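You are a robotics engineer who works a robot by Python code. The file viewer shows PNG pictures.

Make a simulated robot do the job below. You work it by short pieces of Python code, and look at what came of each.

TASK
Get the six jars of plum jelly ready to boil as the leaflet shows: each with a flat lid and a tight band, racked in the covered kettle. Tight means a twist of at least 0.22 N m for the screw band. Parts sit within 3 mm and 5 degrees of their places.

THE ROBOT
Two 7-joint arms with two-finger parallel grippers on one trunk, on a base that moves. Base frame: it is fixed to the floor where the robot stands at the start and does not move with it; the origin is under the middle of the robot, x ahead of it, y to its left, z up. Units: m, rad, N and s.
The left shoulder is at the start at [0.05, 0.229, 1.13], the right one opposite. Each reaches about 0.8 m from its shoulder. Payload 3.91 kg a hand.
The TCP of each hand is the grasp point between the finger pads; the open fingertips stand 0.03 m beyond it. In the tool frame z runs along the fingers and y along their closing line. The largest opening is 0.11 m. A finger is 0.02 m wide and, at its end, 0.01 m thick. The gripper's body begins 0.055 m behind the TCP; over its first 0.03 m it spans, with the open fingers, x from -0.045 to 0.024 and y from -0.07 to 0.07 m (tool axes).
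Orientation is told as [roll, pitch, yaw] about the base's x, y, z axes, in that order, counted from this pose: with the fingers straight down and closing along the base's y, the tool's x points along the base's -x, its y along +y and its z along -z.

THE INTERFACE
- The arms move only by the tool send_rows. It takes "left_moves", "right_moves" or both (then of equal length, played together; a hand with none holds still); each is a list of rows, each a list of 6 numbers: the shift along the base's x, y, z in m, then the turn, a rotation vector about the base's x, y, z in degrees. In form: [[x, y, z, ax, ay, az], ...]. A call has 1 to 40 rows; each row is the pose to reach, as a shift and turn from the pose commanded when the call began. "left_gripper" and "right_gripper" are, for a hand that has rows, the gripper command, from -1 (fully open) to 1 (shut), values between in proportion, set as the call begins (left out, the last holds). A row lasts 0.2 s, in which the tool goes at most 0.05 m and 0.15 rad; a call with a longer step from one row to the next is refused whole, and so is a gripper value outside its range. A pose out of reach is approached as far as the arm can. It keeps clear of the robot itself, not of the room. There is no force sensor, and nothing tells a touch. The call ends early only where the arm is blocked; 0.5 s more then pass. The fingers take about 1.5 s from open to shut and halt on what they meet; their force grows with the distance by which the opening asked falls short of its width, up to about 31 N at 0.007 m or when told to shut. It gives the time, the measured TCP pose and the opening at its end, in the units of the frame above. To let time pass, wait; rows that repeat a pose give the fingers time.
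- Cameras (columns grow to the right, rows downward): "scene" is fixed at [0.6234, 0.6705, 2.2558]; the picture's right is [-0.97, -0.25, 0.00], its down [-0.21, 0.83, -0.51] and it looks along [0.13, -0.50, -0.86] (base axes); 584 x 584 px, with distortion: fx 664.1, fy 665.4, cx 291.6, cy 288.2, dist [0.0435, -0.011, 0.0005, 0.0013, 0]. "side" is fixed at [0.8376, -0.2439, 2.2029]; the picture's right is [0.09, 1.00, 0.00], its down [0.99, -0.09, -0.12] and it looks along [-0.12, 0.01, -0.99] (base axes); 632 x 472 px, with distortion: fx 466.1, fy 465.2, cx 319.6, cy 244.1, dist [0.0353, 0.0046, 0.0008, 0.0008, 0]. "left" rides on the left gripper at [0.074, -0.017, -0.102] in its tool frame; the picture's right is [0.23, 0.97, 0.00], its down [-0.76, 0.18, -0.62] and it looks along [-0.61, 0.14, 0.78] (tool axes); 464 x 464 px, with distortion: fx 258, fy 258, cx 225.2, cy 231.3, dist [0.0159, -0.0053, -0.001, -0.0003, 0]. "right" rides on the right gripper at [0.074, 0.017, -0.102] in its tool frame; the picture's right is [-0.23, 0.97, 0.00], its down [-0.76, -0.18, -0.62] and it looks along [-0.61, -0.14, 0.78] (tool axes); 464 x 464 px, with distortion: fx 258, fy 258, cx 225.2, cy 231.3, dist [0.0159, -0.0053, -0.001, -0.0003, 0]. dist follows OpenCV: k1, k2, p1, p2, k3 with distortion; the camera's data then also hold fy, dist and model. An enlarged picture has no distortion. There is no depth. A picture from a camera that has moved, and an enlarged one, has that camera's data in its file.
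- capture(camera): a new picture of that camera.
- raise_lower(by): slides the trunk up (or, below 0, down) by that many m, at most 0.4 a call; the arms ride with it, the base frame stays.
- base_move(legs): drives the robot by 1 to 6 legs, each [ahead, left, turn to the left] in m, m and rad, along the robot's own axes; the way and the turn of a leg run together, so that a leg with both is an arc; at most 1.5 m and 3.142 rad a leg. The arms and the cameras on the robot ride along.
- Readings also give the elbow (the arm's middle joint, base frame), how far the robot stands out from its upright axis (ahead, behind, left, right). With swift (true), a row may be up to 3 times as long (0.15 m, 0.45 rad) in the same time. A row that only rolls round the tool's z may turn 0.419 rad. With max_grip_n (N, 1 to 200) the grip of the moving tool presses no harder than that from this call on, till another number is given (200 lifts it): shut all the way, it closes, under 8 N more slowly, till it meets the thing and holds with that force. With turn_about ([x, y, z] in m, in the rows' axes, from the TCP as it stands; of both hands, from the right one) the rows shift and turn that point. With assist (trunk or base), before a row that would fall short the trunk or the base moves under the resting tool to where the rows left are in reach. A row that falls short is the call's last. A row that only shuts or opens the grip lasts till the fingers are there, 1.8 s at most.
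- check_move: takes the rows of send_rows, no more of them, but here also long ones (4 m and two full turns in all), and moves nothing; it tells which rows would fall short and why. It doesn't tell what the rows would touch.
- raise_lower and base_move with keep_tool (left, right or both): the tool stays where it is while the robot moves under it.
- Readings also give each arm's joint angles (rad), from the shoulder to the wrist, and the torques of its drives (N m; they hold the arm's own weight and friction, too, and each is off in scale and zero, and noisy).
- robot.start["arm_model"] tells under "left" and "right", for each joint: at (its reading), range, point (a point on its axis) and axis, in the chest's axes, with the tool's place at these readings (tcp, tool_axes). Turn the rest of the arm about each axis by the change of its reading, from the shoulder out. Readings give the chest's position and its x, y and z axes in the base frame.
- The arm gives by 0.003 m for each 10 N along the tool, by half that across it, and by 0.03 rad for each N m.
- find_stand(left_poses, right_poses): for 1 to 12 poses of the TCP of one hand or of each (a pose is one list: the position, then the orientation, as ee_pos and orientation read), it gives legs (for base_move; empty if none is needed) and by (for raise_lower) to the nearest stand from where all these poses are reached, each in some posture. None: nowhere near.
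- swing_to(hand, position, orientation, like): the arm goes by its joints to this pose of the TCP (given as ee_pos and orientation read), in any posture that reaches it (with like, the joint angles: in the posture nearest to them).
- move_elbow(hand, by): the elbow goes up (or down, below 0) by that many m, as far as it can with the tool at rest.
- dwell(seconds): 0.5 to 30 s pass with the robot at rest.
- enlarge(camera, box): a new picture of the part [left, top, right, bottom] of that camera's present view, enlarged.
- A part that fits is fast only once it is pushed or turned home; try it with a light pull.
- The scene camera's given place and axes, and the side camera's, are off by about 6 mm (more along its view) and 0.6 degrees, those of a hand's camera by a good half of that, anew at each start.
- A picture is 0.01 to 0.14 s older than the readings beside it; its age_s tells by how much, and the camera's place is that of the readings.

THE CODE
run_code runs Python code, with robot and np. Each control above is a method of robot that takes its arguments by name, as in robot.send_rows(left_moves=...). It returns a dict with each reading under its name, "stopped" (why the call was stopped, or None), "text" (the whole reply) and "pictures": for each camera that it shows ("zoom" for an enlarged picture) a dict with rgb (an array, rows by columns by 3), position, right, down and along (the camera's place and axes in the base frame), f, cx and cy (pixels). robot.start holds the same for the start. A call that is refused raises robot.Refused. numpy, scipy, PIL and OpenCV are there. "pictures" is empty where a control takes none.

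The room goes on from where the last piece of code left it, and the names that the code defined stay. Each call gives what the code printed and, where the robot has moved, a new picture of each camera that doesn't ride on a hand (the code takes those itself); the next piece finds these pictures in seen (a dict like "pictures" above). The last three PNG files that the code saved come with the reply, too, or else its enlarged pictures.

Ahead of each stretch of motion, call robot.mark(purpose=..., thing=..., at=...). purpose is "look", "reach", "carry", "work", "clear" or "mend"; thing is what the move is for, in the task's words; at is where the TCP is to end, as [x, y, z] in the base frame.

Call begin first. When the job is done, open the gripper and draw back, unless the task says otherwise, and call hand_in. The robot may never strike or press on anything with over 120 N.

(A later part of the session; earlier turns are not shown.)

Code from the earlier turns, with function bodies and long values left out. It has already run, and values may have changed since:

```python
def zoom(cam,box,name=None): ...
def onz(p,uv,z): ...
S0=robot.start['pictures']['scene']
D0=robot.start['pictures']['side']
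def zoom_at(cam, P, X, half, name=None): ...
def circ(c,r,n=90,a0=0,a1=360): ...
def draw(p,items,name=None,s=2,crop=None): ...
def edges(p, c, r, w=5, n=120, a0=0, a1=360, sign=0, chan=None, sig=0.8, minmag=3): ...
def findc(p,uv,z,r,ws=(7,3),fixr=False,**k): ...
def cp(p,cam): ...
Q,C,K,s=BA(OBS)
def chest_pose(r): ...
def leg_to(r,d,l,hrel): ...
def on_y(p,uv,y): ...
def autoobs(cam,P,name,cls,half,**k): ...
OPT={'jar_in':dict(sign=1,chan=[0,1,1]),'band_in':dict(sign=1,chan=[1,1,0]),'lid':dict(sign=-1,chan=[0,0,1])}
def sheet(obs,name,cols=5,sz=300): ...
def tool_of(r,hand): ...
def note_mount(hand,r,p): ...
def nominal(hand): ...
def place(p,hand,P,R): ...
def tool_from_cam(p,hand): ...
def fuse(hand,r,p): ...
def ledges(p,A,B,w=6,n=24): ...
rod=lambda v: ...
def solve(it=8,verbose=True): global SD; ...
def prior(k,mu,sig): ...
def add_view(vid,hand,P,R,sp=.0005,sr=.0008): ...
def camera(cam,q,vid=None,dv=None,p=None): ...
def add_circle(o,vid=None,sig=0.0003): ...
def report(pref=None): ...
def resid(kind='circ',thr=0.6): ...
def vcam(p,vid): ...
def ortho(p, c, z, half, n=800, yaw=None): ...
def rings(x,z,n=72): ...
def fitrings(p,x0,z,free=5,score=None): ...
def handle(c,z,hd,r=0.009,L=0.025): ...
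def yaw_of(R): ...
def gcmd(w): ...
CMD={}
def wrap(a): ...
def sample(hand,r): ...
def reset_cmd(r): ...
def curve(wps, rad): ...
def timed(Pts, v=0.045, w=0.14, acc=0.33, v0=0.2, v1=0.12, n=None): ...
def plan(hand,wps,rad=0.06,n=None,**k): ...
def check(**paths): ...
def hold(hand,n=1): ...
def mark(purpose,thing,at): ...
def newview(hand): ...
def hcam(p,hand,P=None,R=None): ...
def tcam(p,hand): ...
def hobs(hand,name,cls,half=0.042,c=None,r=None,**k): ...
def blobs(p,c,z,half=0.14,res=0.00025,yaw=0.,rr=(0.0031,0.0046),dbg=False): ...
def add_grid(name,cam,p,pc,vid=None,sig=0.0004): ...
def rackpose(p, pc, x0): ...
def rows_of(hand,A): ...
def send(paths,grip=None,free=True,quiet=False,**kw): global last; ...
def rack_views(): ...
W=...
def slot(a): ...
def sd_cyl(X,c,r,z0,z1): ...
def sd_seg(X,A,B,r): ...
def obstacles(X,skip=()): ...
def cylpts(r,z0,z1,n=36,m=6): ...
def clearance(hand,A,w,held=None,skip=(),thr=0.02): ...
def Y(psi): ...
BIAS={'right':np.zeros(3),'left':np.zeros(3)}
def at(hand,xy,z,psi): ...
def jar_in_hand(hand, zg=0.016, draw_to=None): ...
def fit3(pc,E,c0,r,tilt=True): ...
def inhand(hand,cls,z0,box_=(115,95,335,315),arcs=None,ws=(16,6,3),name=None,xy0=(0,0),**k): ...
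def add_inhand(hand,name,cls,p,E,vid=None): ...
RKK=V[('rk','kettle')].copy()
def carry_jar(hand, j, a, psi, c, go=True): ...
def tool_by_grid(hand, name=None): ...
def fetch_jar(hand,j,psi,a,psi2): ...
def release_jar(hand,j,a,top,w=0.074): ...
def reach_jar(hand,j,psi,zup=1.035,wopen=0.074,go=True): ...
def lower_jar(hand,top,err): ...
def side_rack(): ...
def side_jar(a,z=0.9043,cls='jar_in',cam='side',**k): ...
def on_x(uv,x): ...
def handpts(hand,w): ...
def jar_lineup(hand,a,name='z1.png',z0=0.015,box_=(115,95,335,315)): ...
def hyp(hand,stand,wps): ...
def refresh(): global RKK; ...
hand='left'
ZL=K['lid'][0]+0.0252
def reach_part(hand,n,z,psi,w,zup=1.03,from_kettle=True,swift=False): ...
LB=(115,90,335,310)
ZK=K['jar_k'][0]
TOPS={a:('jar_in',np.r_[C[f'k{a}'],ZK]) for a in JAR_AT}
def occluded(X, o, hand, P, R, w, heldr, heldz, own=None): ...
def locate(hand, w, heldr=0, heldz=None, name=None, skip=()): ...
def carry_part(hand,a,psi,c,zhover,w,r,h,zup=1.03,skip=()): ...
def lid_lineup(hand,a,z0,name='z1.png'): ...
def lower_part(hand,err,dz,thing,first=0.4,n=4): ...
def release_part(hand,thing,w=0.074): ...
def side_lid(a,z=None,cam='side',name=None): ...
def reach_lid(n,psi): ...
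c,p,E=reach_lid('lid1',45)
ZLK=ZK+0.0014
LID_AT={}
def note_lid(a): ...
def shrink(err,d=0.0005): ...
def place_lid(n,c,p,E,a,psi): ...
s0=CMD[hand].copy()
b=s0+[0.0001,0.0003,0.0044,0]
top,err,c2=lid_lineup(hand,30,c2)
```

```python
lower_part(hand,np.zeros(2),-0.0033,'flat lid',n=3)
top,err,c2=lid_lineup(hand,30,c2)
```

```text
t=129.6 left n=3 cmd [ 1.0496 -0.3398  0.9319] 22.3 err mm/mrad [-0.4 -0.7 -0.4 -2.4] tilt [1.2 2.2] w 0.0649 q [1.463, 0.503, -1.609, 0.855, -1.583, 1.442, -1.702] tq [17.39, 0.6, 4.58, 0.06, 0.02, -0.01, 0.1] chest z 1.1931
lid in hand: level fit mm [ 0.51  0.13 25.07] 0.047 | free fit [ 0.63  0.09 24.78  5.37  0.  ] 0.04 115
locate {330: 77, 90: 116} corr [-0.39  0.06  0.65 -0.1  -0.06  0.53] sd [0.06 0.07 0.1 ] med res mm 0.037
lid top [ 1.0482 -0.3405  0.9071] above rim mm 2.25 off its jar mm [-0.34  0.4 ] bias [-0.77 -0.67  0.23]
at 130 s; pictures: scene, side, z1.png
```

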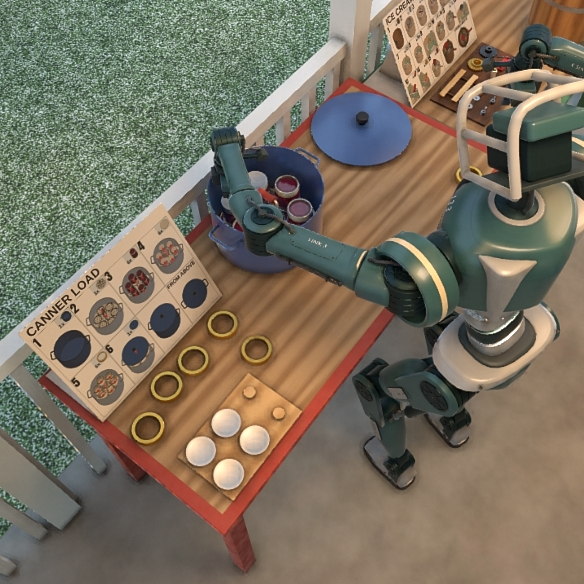

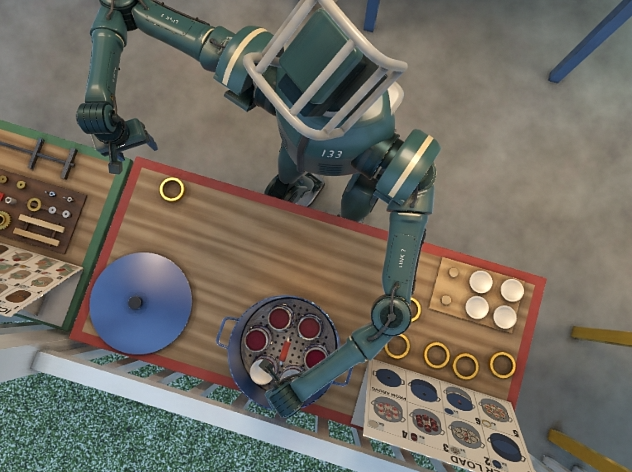

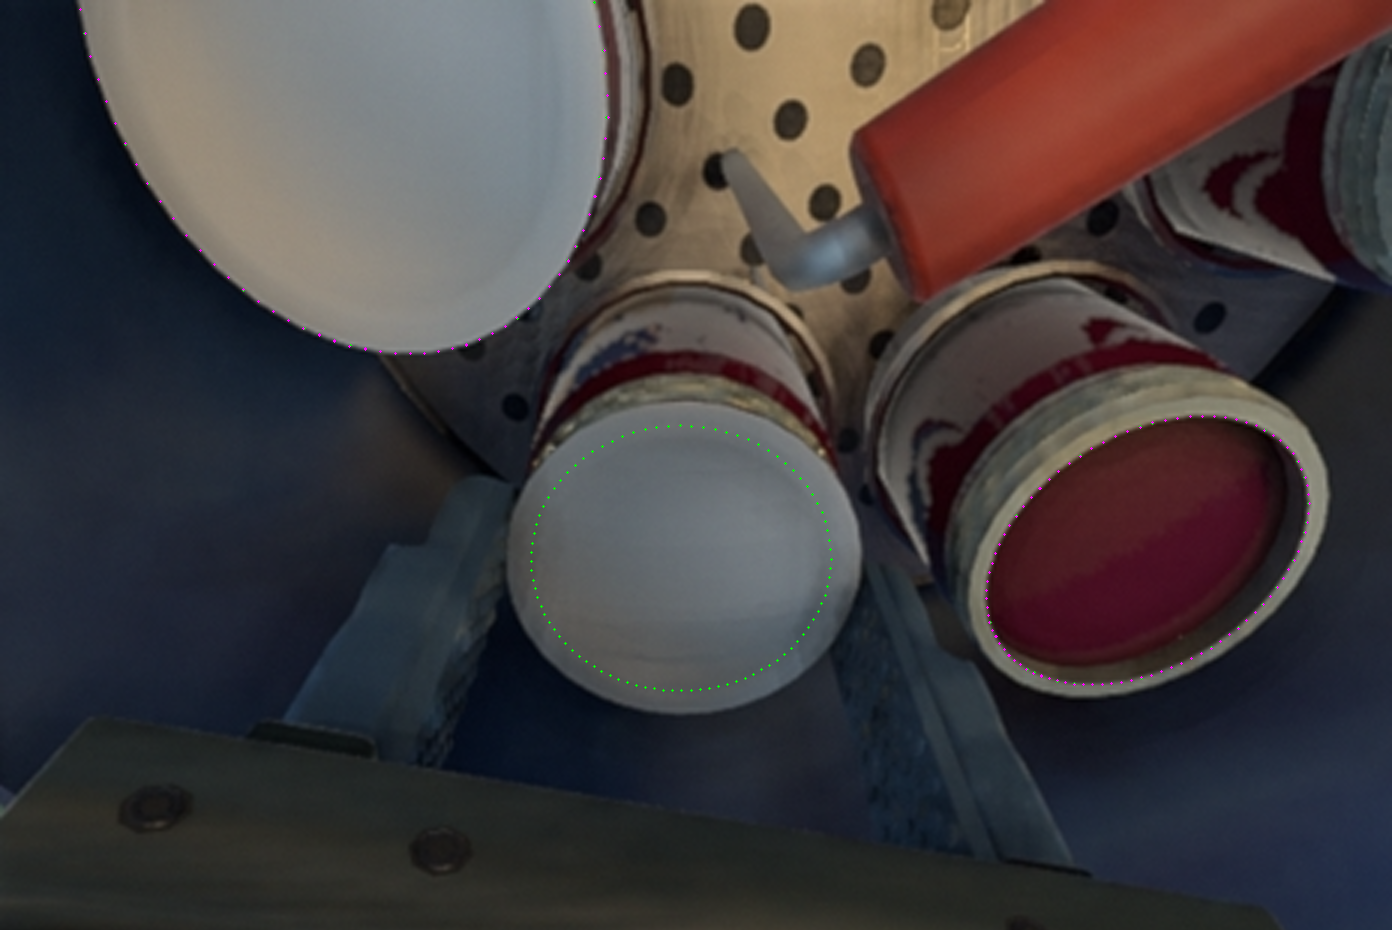

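```python
ZL=K['lid'][0]+0.026
def place_lid(n,c,p,E,a,psi):
    assert np.abs(c[:2]).max()<0.003 and 0.022<c[2]<0.0272
    add_inhand(hand,n,'lid',p,E)
    r=send({hand:hold(hand)},grip={hand:1},free=False,quiet=True,max_grip_n=10); print('width',r[hand+'_width']); assert 0.063<r[hand+'_width']<0.067
    xt,c,p,E=inhand(hand,'lid',c[2],box_=LB,ws=(14,6,3)); assert np.abs(c[:2]).max()<0.003 and c[2]<0.028
    W['lids'].pop(n)
    A,e=carry_part(hand,a,psi,c,ZK+0.0075,0.065,0.033,0.0015)
    mark('carry','flat lid',e); r=send({hand:np.vstack([A,A[-1:]])}); assert r[hand+'_width']>0.06
    top,err,c2=lid_lineup(hand,a,c); assert np.abs(err).max()<0.004 and abs(c2[2]-c[2])<0.002
    lower_part(hand,shrink(err,0.0003),-(top[2]-ZK-0.0016),'flat lid',n=5,first=0.2)
    return lid_lineup(hand,a,c2)
BIAS['left']=np.array([-0.0003,-0.0006,0.0])
release_part(hand,'flat lid')
c,p,E=reach_lid('lid2',45); note_lid(30)
top,err,c2=place_lid('lid2',c,p,E,90,80)
```

```text
21 {('hand', 'kettle'): (0.0185, 0.932), ('hand', 'jar0'): (0.0057, 0.932), ('hand', 'jar1'): (0.0036, 0.935), ('hand', 'lid2'): (0.0031, 0.853), ('hand', 'lid3'): (0.0166, 0.853), ('hand', 'lid4'): (0.0176, 0.853)} every row is in reach
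t=134.8 left n=21 cmd [0.9037 0.2091 0.8496] 22.3 err mm/mrad [ 0.2 -1.1  1.1 -3.6] tilt [1.  2.5] w 0.0739 q [1.628, 2.121, -2.1, 1.768, -1.707, 1.11, -2.37] tq [-2.19, 0.51, 6.04, 1.49, -0.08, -0.04, 0.14] chest z 1.1948
lid in hand: level fit mm [ 0.81 -0.06 26.59] 0.058 | free fit [ 0.61 -0.01 27.09 -9.28  2.39] 0.043 116
lid on 30 side [ 1.0481 -0.3406  0.9062] 119 [1.     0.0001] off its jar mm [-0.43  0.32]
width 0.0648
lid in hand: level fit mm [ 0.63  0.01 26.62] 0.065 | free fit [ 0.41  0.05 27.17 -9.61  3.18] 0.042 116
18 {('hand', 'lid3'): (0.0168, 0.852), ('hand', 'lid4'): (0.0186, 0.852), ('hand', 'jar0'): (0.0021, 0.939), ('hand', 'jar1'): (0.0119, 0.939), ('hand', 'jar2b'): (0.0191, 0.939), ('held', 'lid3'): (0.0099, 0.85), ('held', 'lid4'): (0.0158, 0.85), ('held', 'jar0'): (0.004, 0.939)} every row is in reach
t=140.0 left n=19 cmd [ 0.9975 -0.27    0.939 ] 57.3 err mm/mrad [-0.6  0.3 -1.5 -3.4] tilt [4.8 3.8] w 0.0648 q [1.545, 0.824, -1.74, 1.41, -1.557, 1.388, -0.86] tq [14.47, 0.49, 6.13, -0.14, -0.09, -0.09, 0.11] chest z 1.1928
lid in hand: level fit mm [ 0.27  0.13 27.02] 0.048 | free fit [ 0.25  0.15 27.08 -1.28 -1.52] 0.049 116
locate {30: 105, 150: 117} corr [-0.02 -0.9   0.89 -0.13 -1.46 -1.81] sd [0.08 0.06 0.09] med res mm 0.033
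lid top [ 0.9966 -0.2706  0.9113] above rim mm 6.5 off its jar mm [-0.24  0.45] bias [-0.57 -0.64 -0.6 ]
t=141.2 left n=5 cmd [ 0.9976 -0.2702  0.9341] 57.3 err mm/mrad [-0.4 -0.   0.3 -3.7] tilt [4.8 3.7] w 0.0648 q [1.538, 0.822, -1.742, 1.407, -1.559, 1.381, -0.86] tq [14.78, 0.33, 6.03, 0.0, -0.02, -0.08, 0.09] chest z 1.1928
lid in hand: level fit mm [ 0.17  0.16 27.14] 0.04 | free fit [ 0.24  0.16 26.98  2.55 -2.6 ] 0.038 111
locate {30: 96, 150: 115} corr [ 0.05 -0.33  0.32 -0.13 -1.96 -1.55] sd [0.08 0.06 0.1 ] med res mm 0.032
lid top [ 0.997  -0.2704  0.9075] above rim mm 2.66 off its jar mm [0.13 0.67] bias [-0.34 -0.34  0.58]
at 141 s; pictures: scene, side, z1.png
```

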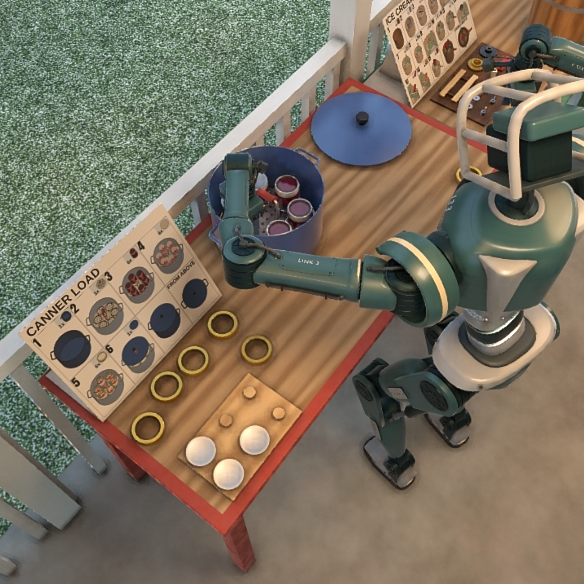

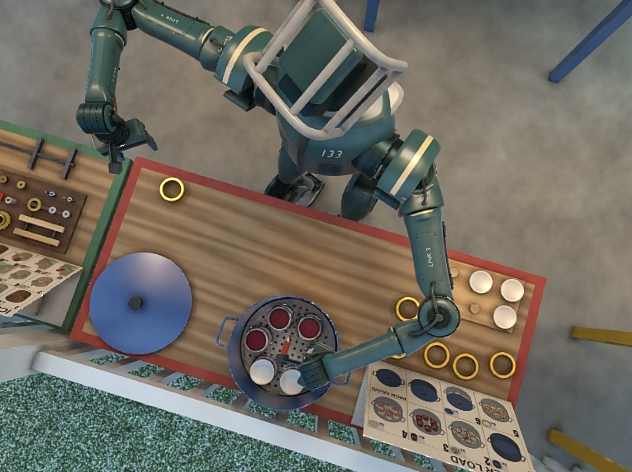

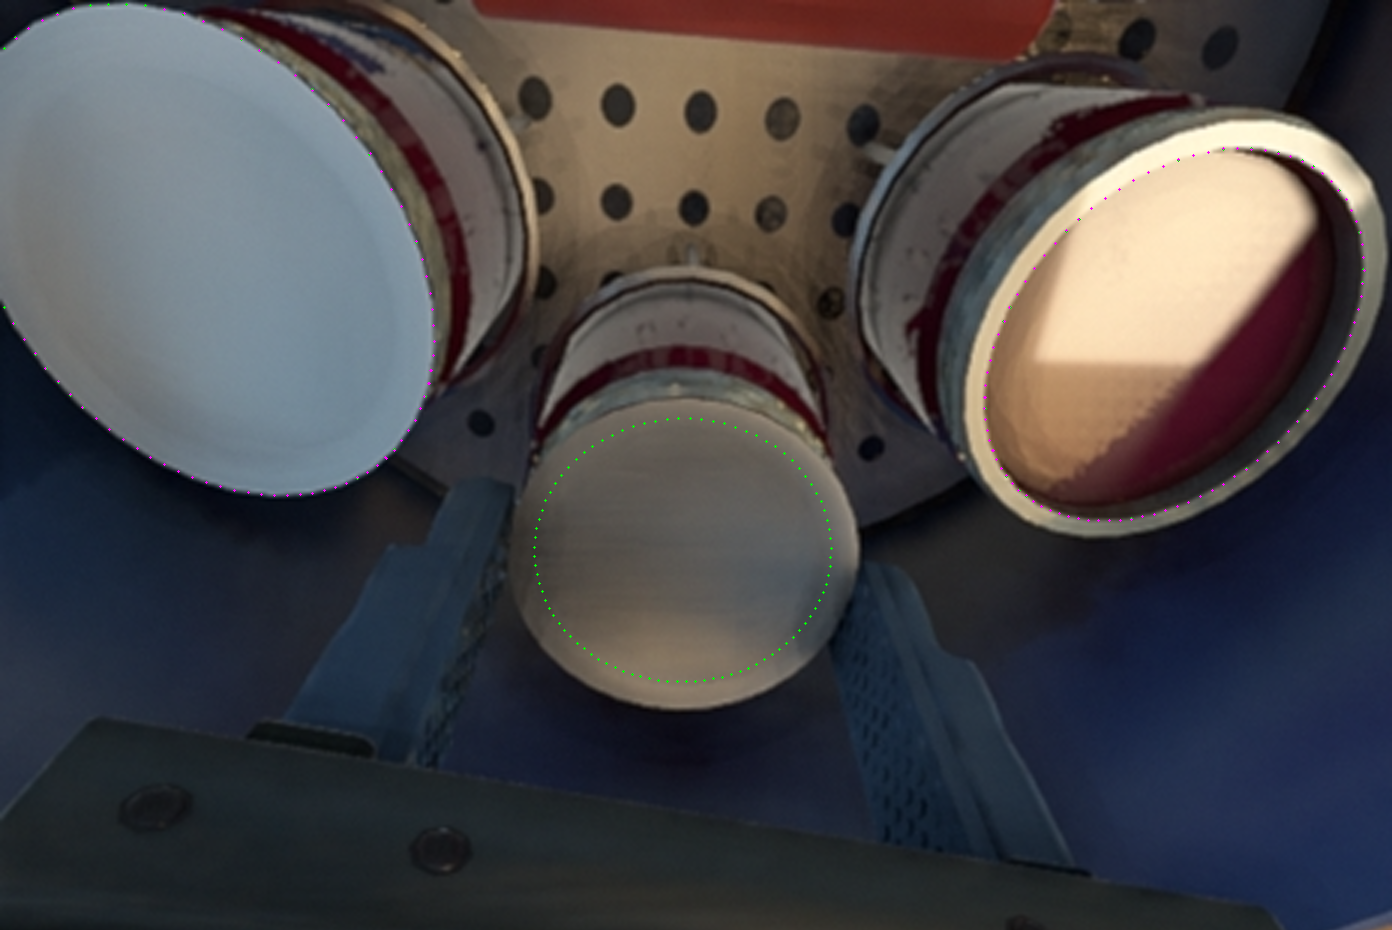

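```python
ZL=K['lid'][0]+0.0255
def place_lid(n,c,p,E,a,psi):
    assert np.abs(c[:2]).max()<0.003 and 0.022<c[2]<0.0272
    add_inhand(hand,n,'lid',p,E)
    r=send({hand:hold(hand)},grip={hand:1},free=False,quiet=True,max_grip_n=10); print('width',r[hand+'_width']); assert 0.063<r[hand+'_width']<0.067
    xt,c,p,E=inhand(hand,'lid',c[2],box_=LB,ws=(14,6,3)); assert np.abs(c[:2]).max()<0.003 and c[2]<0.028
    W['lids'].pop(n)
    A,e=carry_part(hand,a,psi,c,ZK+0.008,0.065,0.033,0.0015)
    mark('carry','flat lid',e); r=send({hand:np.vstack([A,A[-1:]])}); assert r[hand+'_width']>0.06
    top,err,c2=lid_lineup(hand,a,c); assert np.abs(err).max()<0.004 and abs(c2[2]-c[2])<0.002
    lower_part(hand,shrink(err,0.0003),-(top[2]-ZK-0.0010),'flat lid',n=5,first=0.2)
    return lid_lineup(hand,a,c2)
release_part(hand,'flat lid')
c,p,E=reach_lid('lid3',135); note_lid(90)
top,err,c2=place_lid('lid3',c,p,E,150,145)
```

```text
20 {('hand', 'jar0'): (0.0041, 0.934), ('hand', 'jar1'): (0.0076, 0.934), ('hand', 'jar2b'): (0.017, 0.937), ('hand', 'lid3'): (0.0034, 0.849)} every row is in reach
t=146.2 left n=20 cmd [0.831  0.2309 0.8491] 112.3 err mm/mrad [-0.6  1.1 -0.4 -3. ] tilt [-1.7  3.4] w 0.0742 q [1.548, 2.339, -2.11, 1.925, -1.765, 1.049, -0.855] tq [-3.92, 1.35, 5.19, 1.38, 0.03, 0.01, 0.01] chest z 1.1979
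lid in hand: level fit mm [ 0.83  0.38 24.79] 0.063 | free fit [ 0.63  0.4  25.29 -8.9   5.67] 0.041 116
lid on 90 side [ 0.9968 -0.2708  0.9062] 117 [1.     0.0001] off its jar mm [-0.09  0.34]
width 0.0651
lid in hand: level fit mm [-0.24 -0.04 25.76] 0.074 | free fit [ -0.51  -0.04  26.38 -10.6    6.84] 0.043 115
19 {('hand', 'jar0'): (0.012, 0.939), ('hand', 'jar5'): (0.0163, 0.939), ('hand', 'jar2b'): (0.0018, 0.939), ('held', 'jar2b'): (0.0045, 0.939)} every row is in reach
t=151.7 left n=20 cmd [ 0.9112 -0.2798  0.9386] 122.3 err mm/mrad [ 0.7 -0.2 -0.1 -3.4] tilt [-4.2  3.1] w 0.0651 q [1.48, 0.859, -1.658, 1.73, -1.653, 1.424, 0.565] tq [13.22, 0.58, 6.34, 0.63, -0.05, -0.08, 0.08] chest z 1.1956
lid in hand: level fit mm [-0.52  0.07 26.04] 0.059 | free fit [-0.54  0.07 26.12 -1.65  0.68] 0.057 116
locate {90: 99, 210: 116} corr [ 0.18 -0.1   0.42  4.47 -0.09 -1.98] sd [0.07 0.11 0.12] med res mm 0.048
lid top [ 0.9117 -0.2797  0.9129] above rim mm 8.05 off its jar mm [0.92 0.49] bias [ 0.93 -0.3   0.33]
t=152.7 left n=5 cmd [ 0.9105 -0.2802  0.9316] 122.3 err mm/mrad [ 0.1 -0.8  0.1 -3.4] tilt [-4.2  2.9] w 0.0651 q [1.466, 0.855, -1.662, 1.726, -1.663, 1.412, 0.569] tq [11.69, 0.54, 5.38, 0.65, -0.05, -0.29, 0.17] chest z 1.1956
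lid in hand: level fit mm [-0.67  0.1  26.19] 0.043 | free fit [-0.58  0.06 25.98  3.78  0.26] 0.039 112
locate {90: 84, 210: 114} corr [ 0.41  0.38  0.82  3.43 -0.06 -1.39] sd [0.07 0.1  0.14] med res mm 0.045
lid top [ 0.9105 -0.2801  0.9063] above rim mm 1.45 off its jar mm [-0.25  0.05] bias [ 0.52 -0.47  0.93]
at 153 s; pictures: scene, side, z1.png
```

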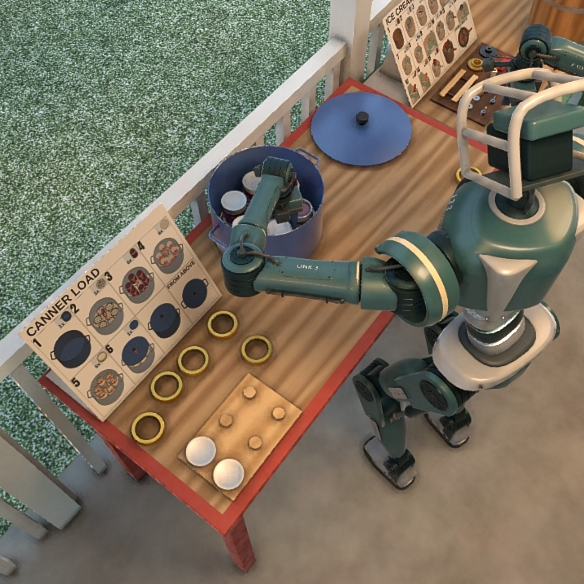

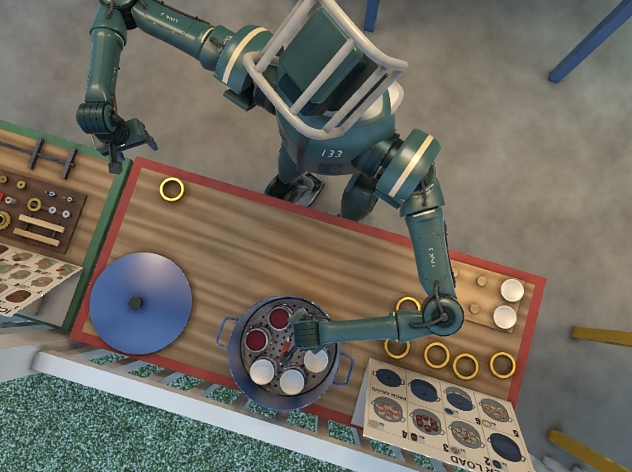

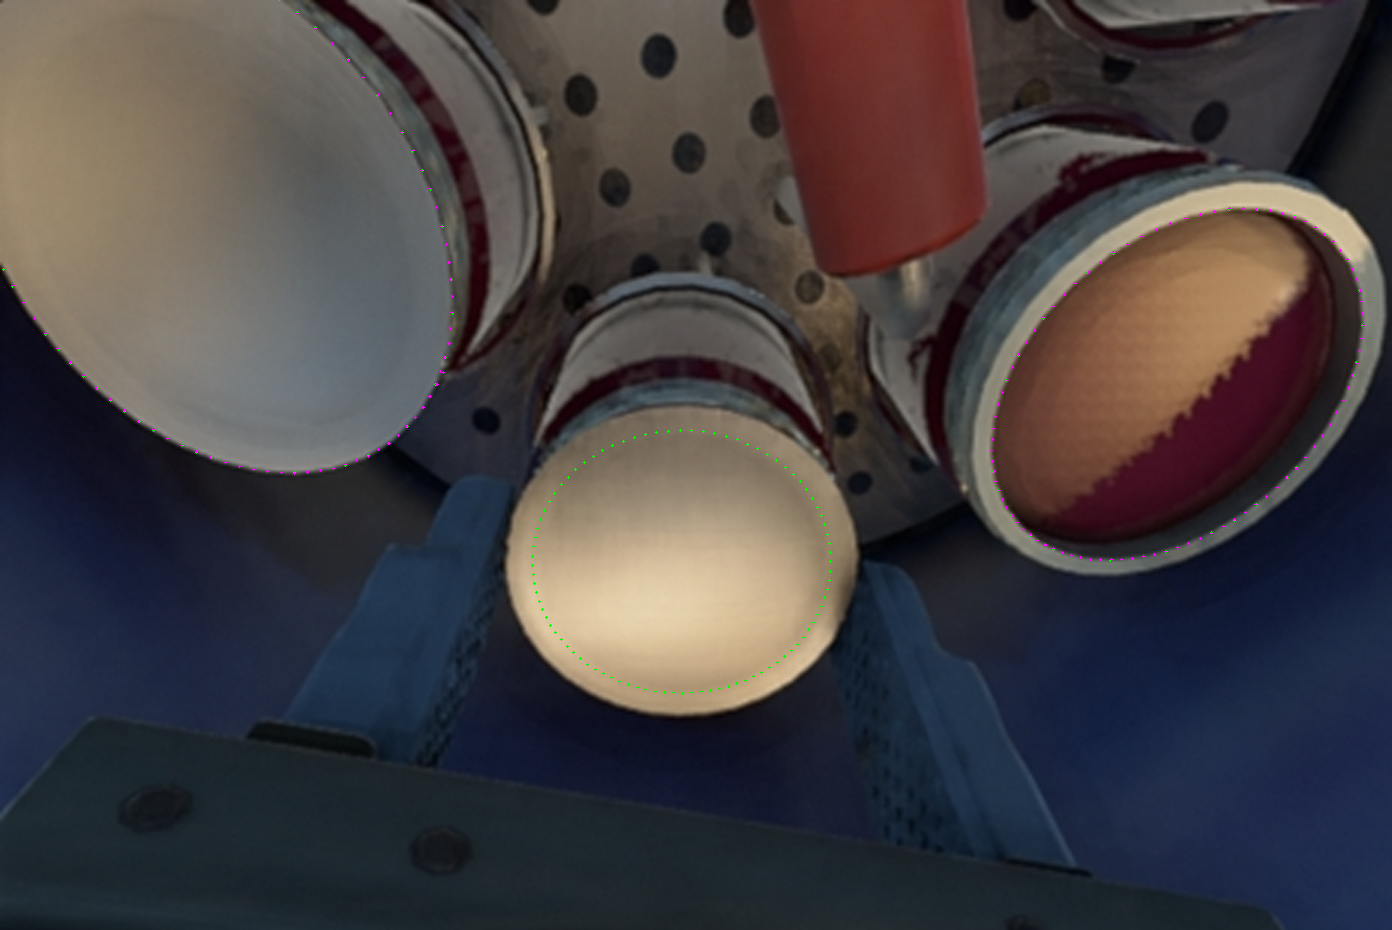

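```python
release_part(hand,'flat lid')
c,p,E=reach_lid('lid4',180); note_lid(150)
top,err,c2=place_lid('lid4',c,p,E,210,200)
```

```text
21 {('hand', 'jar0'): (0.009, 0.932), ('hand', 'jar5'): (0.0133, 0.935), ('hand', 'jar2b'): (0.004, 0.935), ('hand', 'lid4'): (0.0028, 0.853)} every row is in reach
t=157.9 left n=21 cmd [0.9384 0.2843 0.8491] 157.3 err mm/mrad [ 0.6 -1.1 -0.9  0.2] tilt [-0.2 -0.6] w 0.0739 q [1.714, 2.063, -2.135, 1.426, -1.576, 1.127, -0.316] tq [-0.96, -1.17, 5.74, 0.46, -0.09, 0.05, 0.16] chest z 1.1962
lid in hand: level fit mm [-1.93  0.03 24.44] 0.062 | free fit [ -2.3    0.07  25.25 -13.2    6.17] 0.041 116
lid on 150 side [ 0.9108 -0.2801  0.9062] 120 [1.     0.0001] off its jar mm [0.08 0.08]
width 0.0652
lid in hand: level fit mm [-2.11 -0.07 24.53] 0.05 | free fit [ -2.44  -0.03  25.25 -11.7    5.19] 0.042 116
21 {('hand', 'jar3'): (0.0163, 0.937), ('hand', 'jar5'): (0.0005, 0.937), ('hand', 'jar2b'): (0.0091, 0.937), ('held', 'lid5'): (0.0149, 0.849), ('held', 'rack handle'): (0.0193, 0.937), ('held', 'jar5'): (0.0045, 0.937), ('held', 'jar3'): (0.0196, 0.937)} every row is in reach
t=163.8 left n=22 cmd [ 0.8793 -0.3595  0.9374] 177.3 err mm/mrad [-1.1 -0.5  1.  -1. ] tilt [-3.9 -0.8] w 0.0652 q [1.522, 0.6, -1.714, 1.58, -1.613, 1.396, 1.634] tq [14.82, 1.55, 6.36, 0.54, -0.09, -0.05, 0.17] chest z 1.1957
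lid in hand: level fit mm [-2.43  0.08 24.87] 0.068 | free fit [ -2.48  -0.01  25.38 -15.88   5.42] 0.081 116
locate {150: 113, 270: 119} corr [ 1.16  1.13  0.15  1.34  0.2  -2.24] sd [0.06 0.08 0.08] med res mm 0.045
lid top [ 0.8769 -0.3589  0.9137] above rim mm 8.83 off its jar mm [0.04 1.04] bias [0.06 0.63 1.17]
t=164.9 left n=5 cmd [ 0.8792 -0.3602  0.9295] 177.3 err mm/mrad [-1.   0.3  2.2 -1.3] tilt [-3.9 -1. ] w 0.0652 q [1.508, 0.593, -1.719, 1.571, -1.623, 1.384, 1.634] tq [13.23, -0.25, 5.52, -0.22, -0.08, -0.26, 0.11] chest z 1.1958
lid in hand: level fit mm [-2.7   0.11 25.21] 0.036 | free fit [-2.66  0.08 25.11  2.17  1.75] 0.036 111
locate {150: 100, 270: 116} corr [ 0.58  0.05 -0.3   0.69  0.21 -2.27] sd [0.06 0.07 0.09] med res mm 0.039
lid top [ 0.8762 -0.3599  0.9062] above rim mm 1.38 off its jar mm [-0.69 -0.01] bias [-0.37  0.36  1.9 ]
at 165 s; pictures: scene, side, z1.png
```

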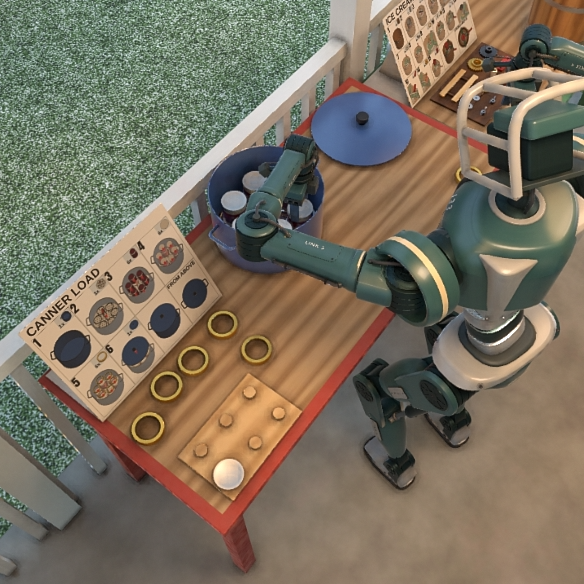

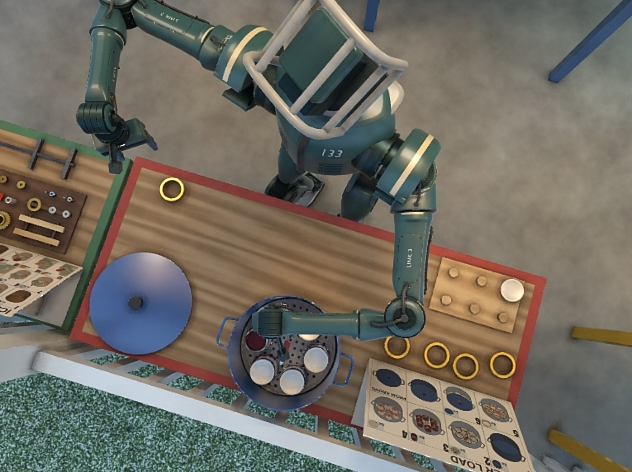

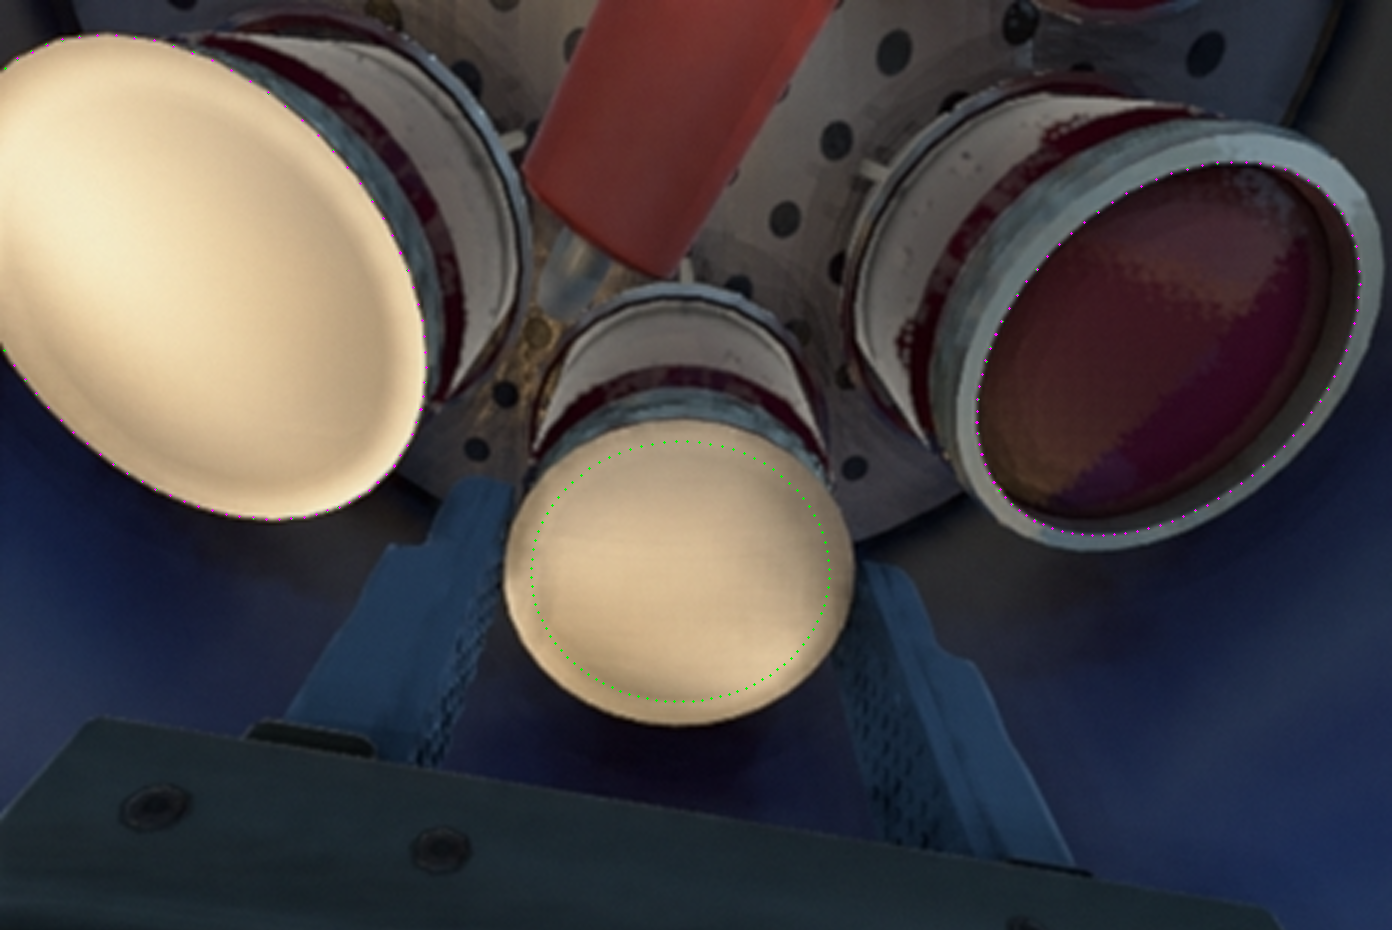

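```python
BIAS['left']=np.array([-0.0001,-0.0001,0.0002])
release_part(hand,'flat lid')
c,p,E=reach_lid('lid5',225); note_lid(210)
top,err,c2=place_lid('lid5',c,p,E,270,245)
```

```text
23 {('hand', 'jar3'): (0.014, 0.936), ('hand', 'jar5'): (0.004, 0.93), ('hand', 'jar2b'): (0.0057, 0.93), ('hand', 'lid5'): (0.0034, 0.853)} every row is in reach
t=170.5 left n=23 cmd [0.8641 0.3166 0.8489] 202.3 err mm/mrad [-1.9  0.3 -0.7 -0.1] tilt [-4.1 -2.1] w 0.0744 q [1.824, 2.372, -2.059, 1.574, -1.759, 1.264, 0.363] tq [-4.38, -2.6, 5.74, 1.24, 0.0, -0.05, 0.08] chest z 1.1938
lid in hand: level fit mm [-0.18  1.12 24.69] 0.051 | free fit [ -0.44   1.25  25.3  -11.66  -3.24] 0.052 116
lid on 210 side [ 0.8763 -0.36    0.9062] 120 [1.     0.0001] off its jar mm [-0.57 -0.1 ]
width 0.0652
lid in hand: level fit mm [ 0.21  0.   24.9 ] 0.052 | free fit [ 0.05  0.08 25.3  -8.3  -2.44] 0.046 116
24 {('hand', 'jar3'): (0.0007, 0.938), ('hand', 'jar5'): (0.0102, 0.938), ('held', 'jar3'): (0.0043, 0.938), ('held', 'jar4'): (0.0198, 0.938)} every row is in reach
t=176.9 left n=25 cmd [ 0.9291 -0.4282  0.9375] 222.3 err mm/mrad [ 0.1 -0.2  0.4 -4.1] tilt [-0.3 -5.6] w 0.0652 q [1.576, 0.337, -1.831, 1.091, -1.45, 1.344, 2.173] tq [17.25, 0.82, 5.64, -0.67, -0.08, -0.05, 0.02] chest z 1.1977
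lid in hand: level fit mm [ 0.02  0.06 25.08] 0.049 | free fit [-0.1   0.11 25.4  -6.69 -0.97] 0.047 114
locate {210: 87, 330: 97} corr [-0.55  0.26  1.18  0.1   0.6  -0.92] sd [0.08 0.07 0.08] med res mm 0.041
lid top [ 0.9288 -0.4282  0.914 ] above rim mm 9.14 off its jar mm [-0.3  -0.02] bias [-0.42  0.05  1.53]
t=178.1 left n=5 cmd [ 0.9291 -0.4282  0.9294] 222.3 err mm/mrad [ 0.1 -1.1  1.4 -3.6] tilt [-3.4 -7. ] w 0.0652 q [1.564, 0.337, -1.834, 1.089, -1.459, 1.328, 2.173] tq [15.58, 0.03, 4.15, -0.71, 0.12, 0.05, 0.08] chest z 1.1977
lid in hand: level fit mm [-0.07  0.1  24.69] 0.062 | free fit [-0.07  0.18 24.71 -1.17 -9.46] 0.04 116
locate {210: 72, 330: 88} corr [-0.22  1.44  0.21 -0.12 -0.21 -0.93] sd [0.06 0.08 0.09] med res mm 0.039
lid top [ 0.9292 -0.4281  0.9063] above rim mm 1.48 off its jar mm [0.07 0.12] bias [-0.14  0.36  1.62]
at 178 s; pictures: scene, side, z1.png
```

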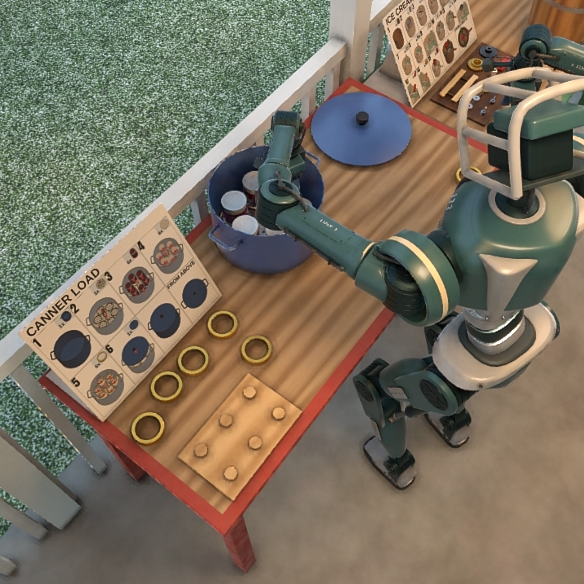

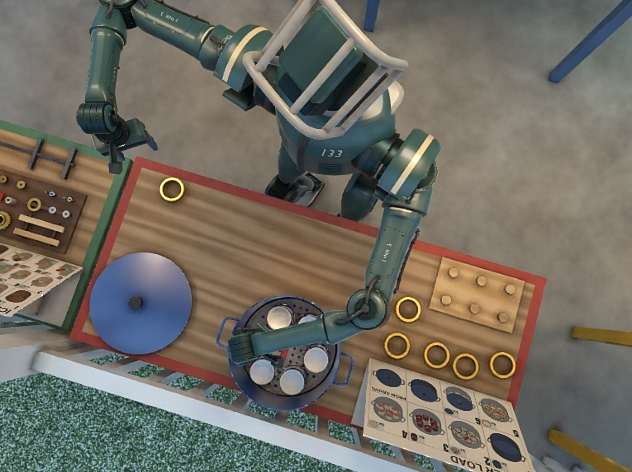

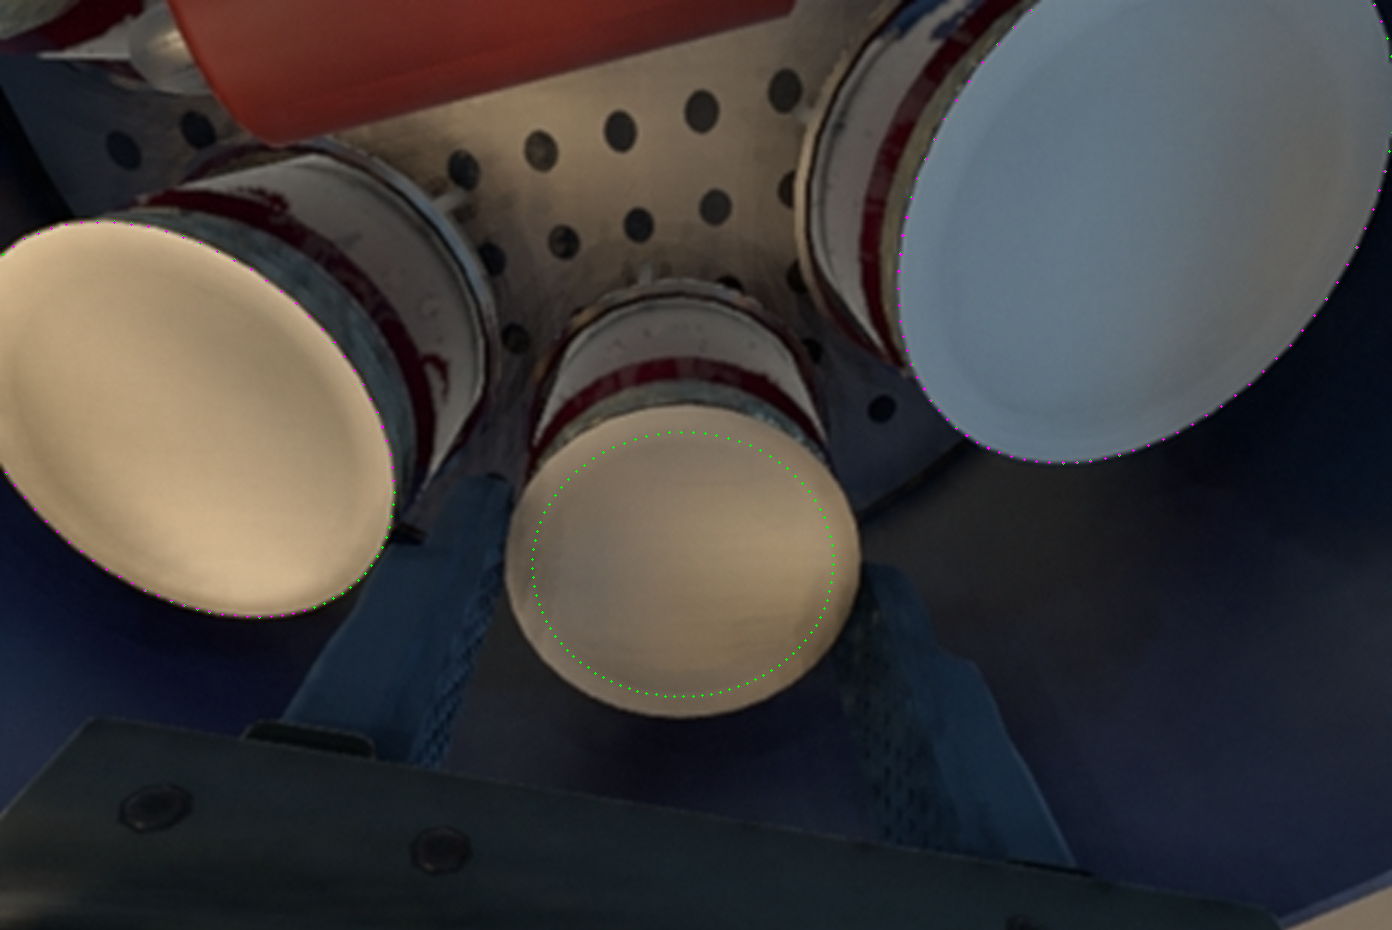

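```python
release_part(hand,'flat lid',0.074)
ZB=K['band_in'][0]+0.0158; BIAS['left']=np.array([-0.0003,0.0,0.0])
def reach_band(n,psi,w=0.082):
    A,g=reach_part(hand,n,ZB,psi,w); mark('reach','screw band',g)
    k=int(np.argmax(A[:,2]>0.97))+1
    return A,g,k
A,g,k=reach_band('band4',260)
print(k,A[:k+1,2],clearance(hand,A,0.074))
```

```text
18 {('hand', 'kettle'): (0.0133, 0.929), ('hand', 'jar3'): (0.0082, 0.936), ('hand', 'jar5'): (0.0017, 0.929), ('hand', 'band4'): (0.0048, 0.838), ('hand', 'table'): (0.0018, 0.83), ('hand', 'band3'): (0.019, 0.83)} every row is in reach
3 [0.9421 0.9694 1.0105 1.03  ] {('hand', 'kettle'): (0.0162, 0.929), ('hand', 'jar3'): (0.0042, 0.936), ('hand', 'jar5'): (0.0057, 0.929), ('hand', 'band4'): (0.0008, 0.838), ('hand', 'table'): (0.0018, 0.83)}
at 179 s; pictures: scene, side
```

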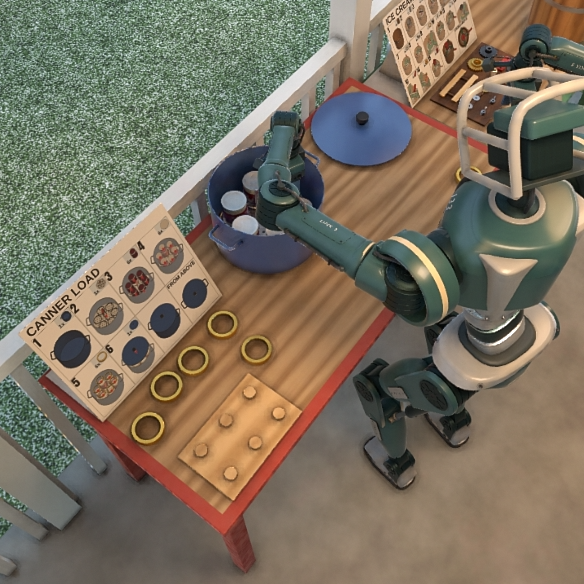

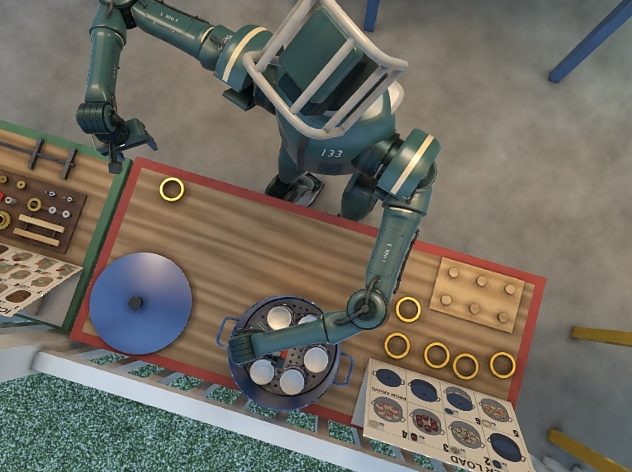

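```python
ZB=K['band_in'][0]+0.016
def reach_band(n,psi,w=0.0795,grip=True):
    A,g=reach_part(hand,n,ZB,psi,w); mark('reach','screw band',g)
    send({hand:A},grip={hand:gcmd(w)} if grip else None,max_grip_n=200)
    xt,c,p,E=inhand(hand,'band_in',0.016,box_=BB,name='z1.png'); return c,p,E
BB=(105,90,345,330)
c,p,E=reach_band('band4',260)
for a in (330,30,90,150,210,270): note_lid(a)
for i in range(4):
    r=robot.capture(camera='left'); print(r.get('left_joint torques'),r.get('t'))
zoom_at('side',D0,RKK[:3]+[0,0,.1],0.15,'z2.png');
```

```text
18 {('hand', 'kettle'): (0.0142, 0.929), ('hand', 'jar3'): (0.0069, 0.929), ('hand', 'jar5'): (0.003, 0.936), ('hand', 'band4'): (0.0036, 0.831), ('hand', 'table'): (0.002, 0.831)} every row is in reach
t=182.8 left n=18 cmd [0.8904 0.0111 0.8306] 237.3 err mm/mrad [ 1.1 -1.6 -0.8 -5. ] tilt [-2.2 -2.7] w 0.0793 q [1.593, 1.669, -2.232, 2.039, -1.897, 1.009, 2.159] tq [3.4, 0.31, 4.06, 1.36, 0.09, 0.0, 0.17] chest z 1.1975
band_in in hand: level fit mm [-0.25 -1.22 15.21] 0.019 | free fit [-0.26 -1.21 15.21 -0.17 -0.39] 0.018 116
lid on 330 side [ 1.0139 -0.4183  0.9062] 118 [1.     0.0001] off its jar mm [0.32 0.5 ]
lid on 30 side [ 1.0481 -0.3406  0.9062] 119 [1.     0.0001] off its jar mm [-0.43  0.31]
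lid on 90 side [ 0.9968 -0.2708  0.9062] 119 [1.     0.0001] off its jar mm [-0.1   0.32]
lid on 150 side [ 0.9108 -0.2801  0.9062] 120 [1.     0.0001] off its jar mm [0.08 0.07]
lid on 210 side [ 0.8763 -0.36    0.9062] 120 [1.     0.0001] off its jar mm [-0.57 -0.11]
lid on 270 side [ 0.9291 -0.428   0.9062] 114 [1.     0.0001] off its jar mm [-0.05  0.17]
None None
None None
None None
None None
at 183 s; pictures: scene, side, z1.png, z2.png
```

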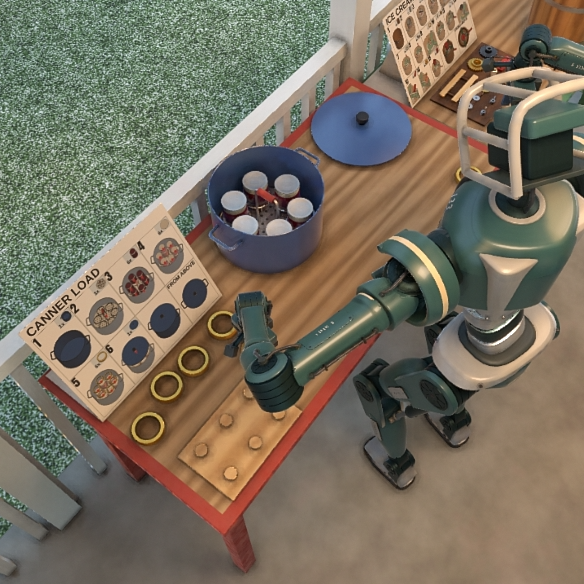

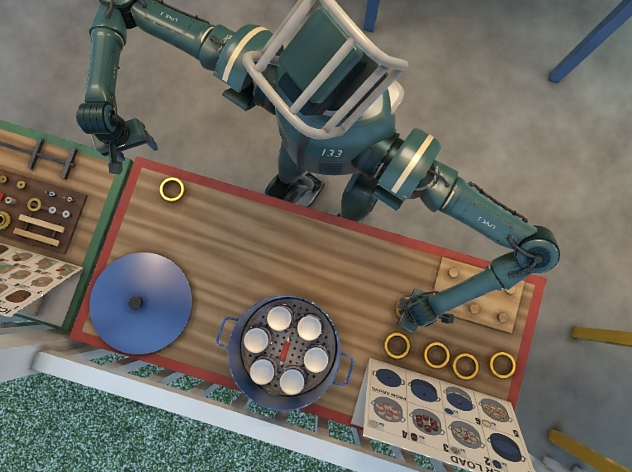

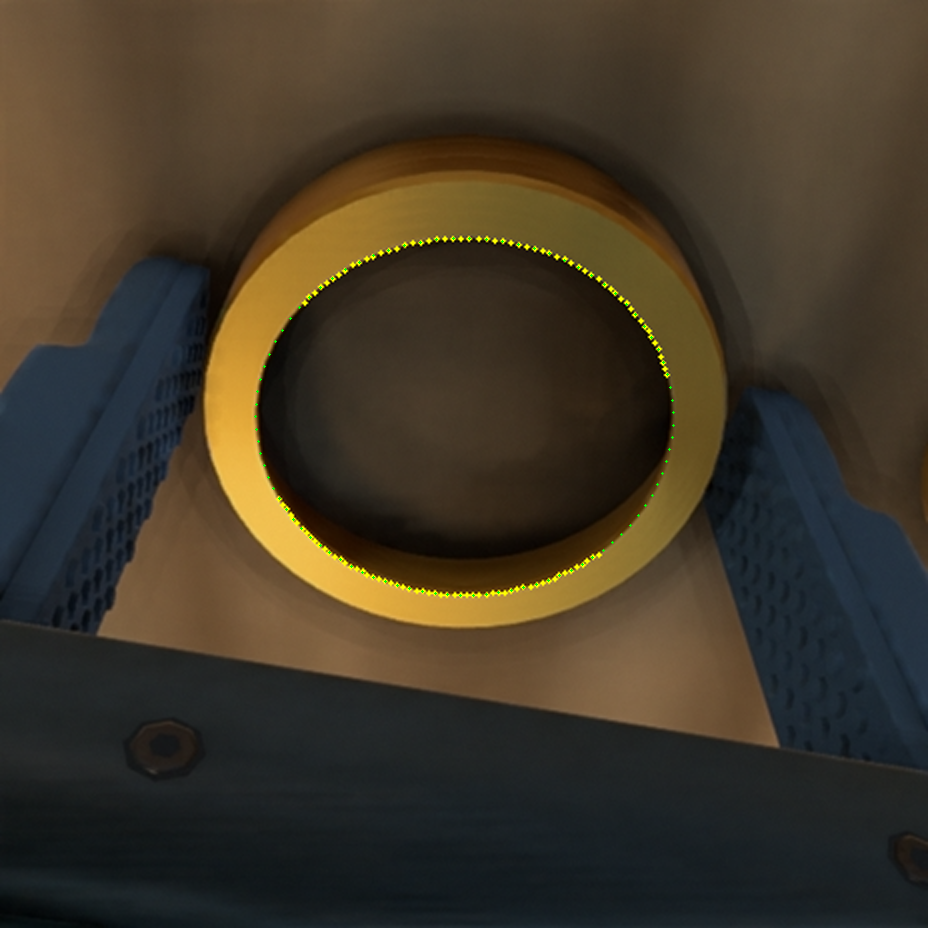

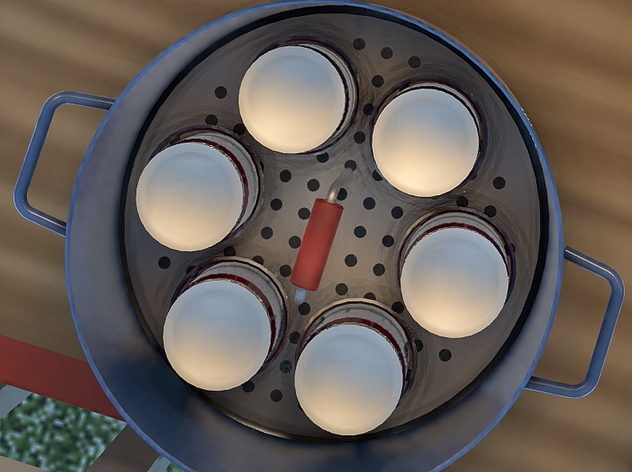

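```python
pc=tcam(p,hand); cb=c+[0,0,0.016]
E2=edges(pc,cb,0.034,w=10,n=30,a0=150,a1=210,sign=1,chan=[1,0,0],minmag=1); X=onz(pc,E2,cb[2]); print('bore',np.round(np.linalg.norm(X[:,:2]-c[:2],axis=1),4))
add_inhand(hand,'band4','band_in',p,E)
K['kettle_in']=np.array([K['kettle'][0],K['kettle'][1]-0.003]); OPT['kettle_in']=dict(sign=0)
def grip_band(c):
    r=send({hand:hold(hand,2)},grip={hand:1},free=False,quiet=True,max_grip_n=200); print('width',r[hand+'_width']); assert 0.068<r[hand+'_width']<0.0745
    xt,c,p,E=inhand(hand,'band_in',c[2],box_=BB,ws=(16,6,3)); return c
mark('reach','screw band',CMD[hand]); c=grip_band(c)
W['bands'].pop('band4')
A,e=carry_part(hand,90,290,c,ZLK+0.016+0.005,0.072,0.0362,0.016)
mark('carry','screw band',e); r=send({hand:np.vstack([A,A[-1:]])})
xt,c2,p,E=inhand(hand,'band_in',c[2],box_=BB,ws=(16,6,3),name='z2.png')
p=zoom(hand,[0,0,464,464]); draw(hcam(p,hand),[np.vstack([circ(c_,K[cls][1]) for cls,c_ in TOPS.values()]),circ(np.r_[C['kettle'],K['kettle'][0]],K['kettle_in'][1],240)],'z1.png',s=3,crop=(0,0,464,330));
```

```text
bore [0.0347 0.0346 0.0346 0.0346 0.0346 0.0346 0.0346 0.0346 0.0346 0.0347 0.0346 0.0346 0.0347 0.0346 0.0346 0.0347 0.0347 0.0347 0.0347 0.0347 0.0346
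 0.0347 0.0347 0.0348 0.0349 0.0348 0.0347 0.0346 0.0348 0.0348]
width 0.0718
band_in in hand: level fit mm [-0.24  0.06 15.24] 0.02 | free fit [-0.25  0.05 15.26 -0.17  2.28] 0.017 116
15 {('hand', 'table'): (0.002, 0.831), ('hand', 'jar0'): (0.0064, 0.942), ('hand', 'jar2b'): (0.009, 0.942), ('held', 'table'): (0.0007, 0.831), ('held', 'jar0'): (0.0054, 0.942), ('held', 'kettle'): (0.0194, 1.001), ('held', 'jar1'): (0.0185, 0.942), ('held', 'jar2b'): (0.0184, 0.942)} every row is in reach
t=187.3 left n=16 cmd [ 0.9971 -0.2709  0.9425] 267.3 err mm/mrad [ 0.4 -0.  -0.8 -0.3] tilt [ 2.6 -4. ] w 0.0718 q [1.599, 0.82, -1.817, 1.419, -1.52, 1.351, 2.812] tq [15.81, 0.35, 6.39, -0.28, 0.08, 0.08, 0.16] chest z 1.1951
band_in in hand: level fit mm [-0.03  0.03 14.97] 0.026 | free fit [ 0.02  0.03 14.88  1.17 -1.95] 0.024 101
at 187 s; pictures: scene, side, z2.png, z1.png
```

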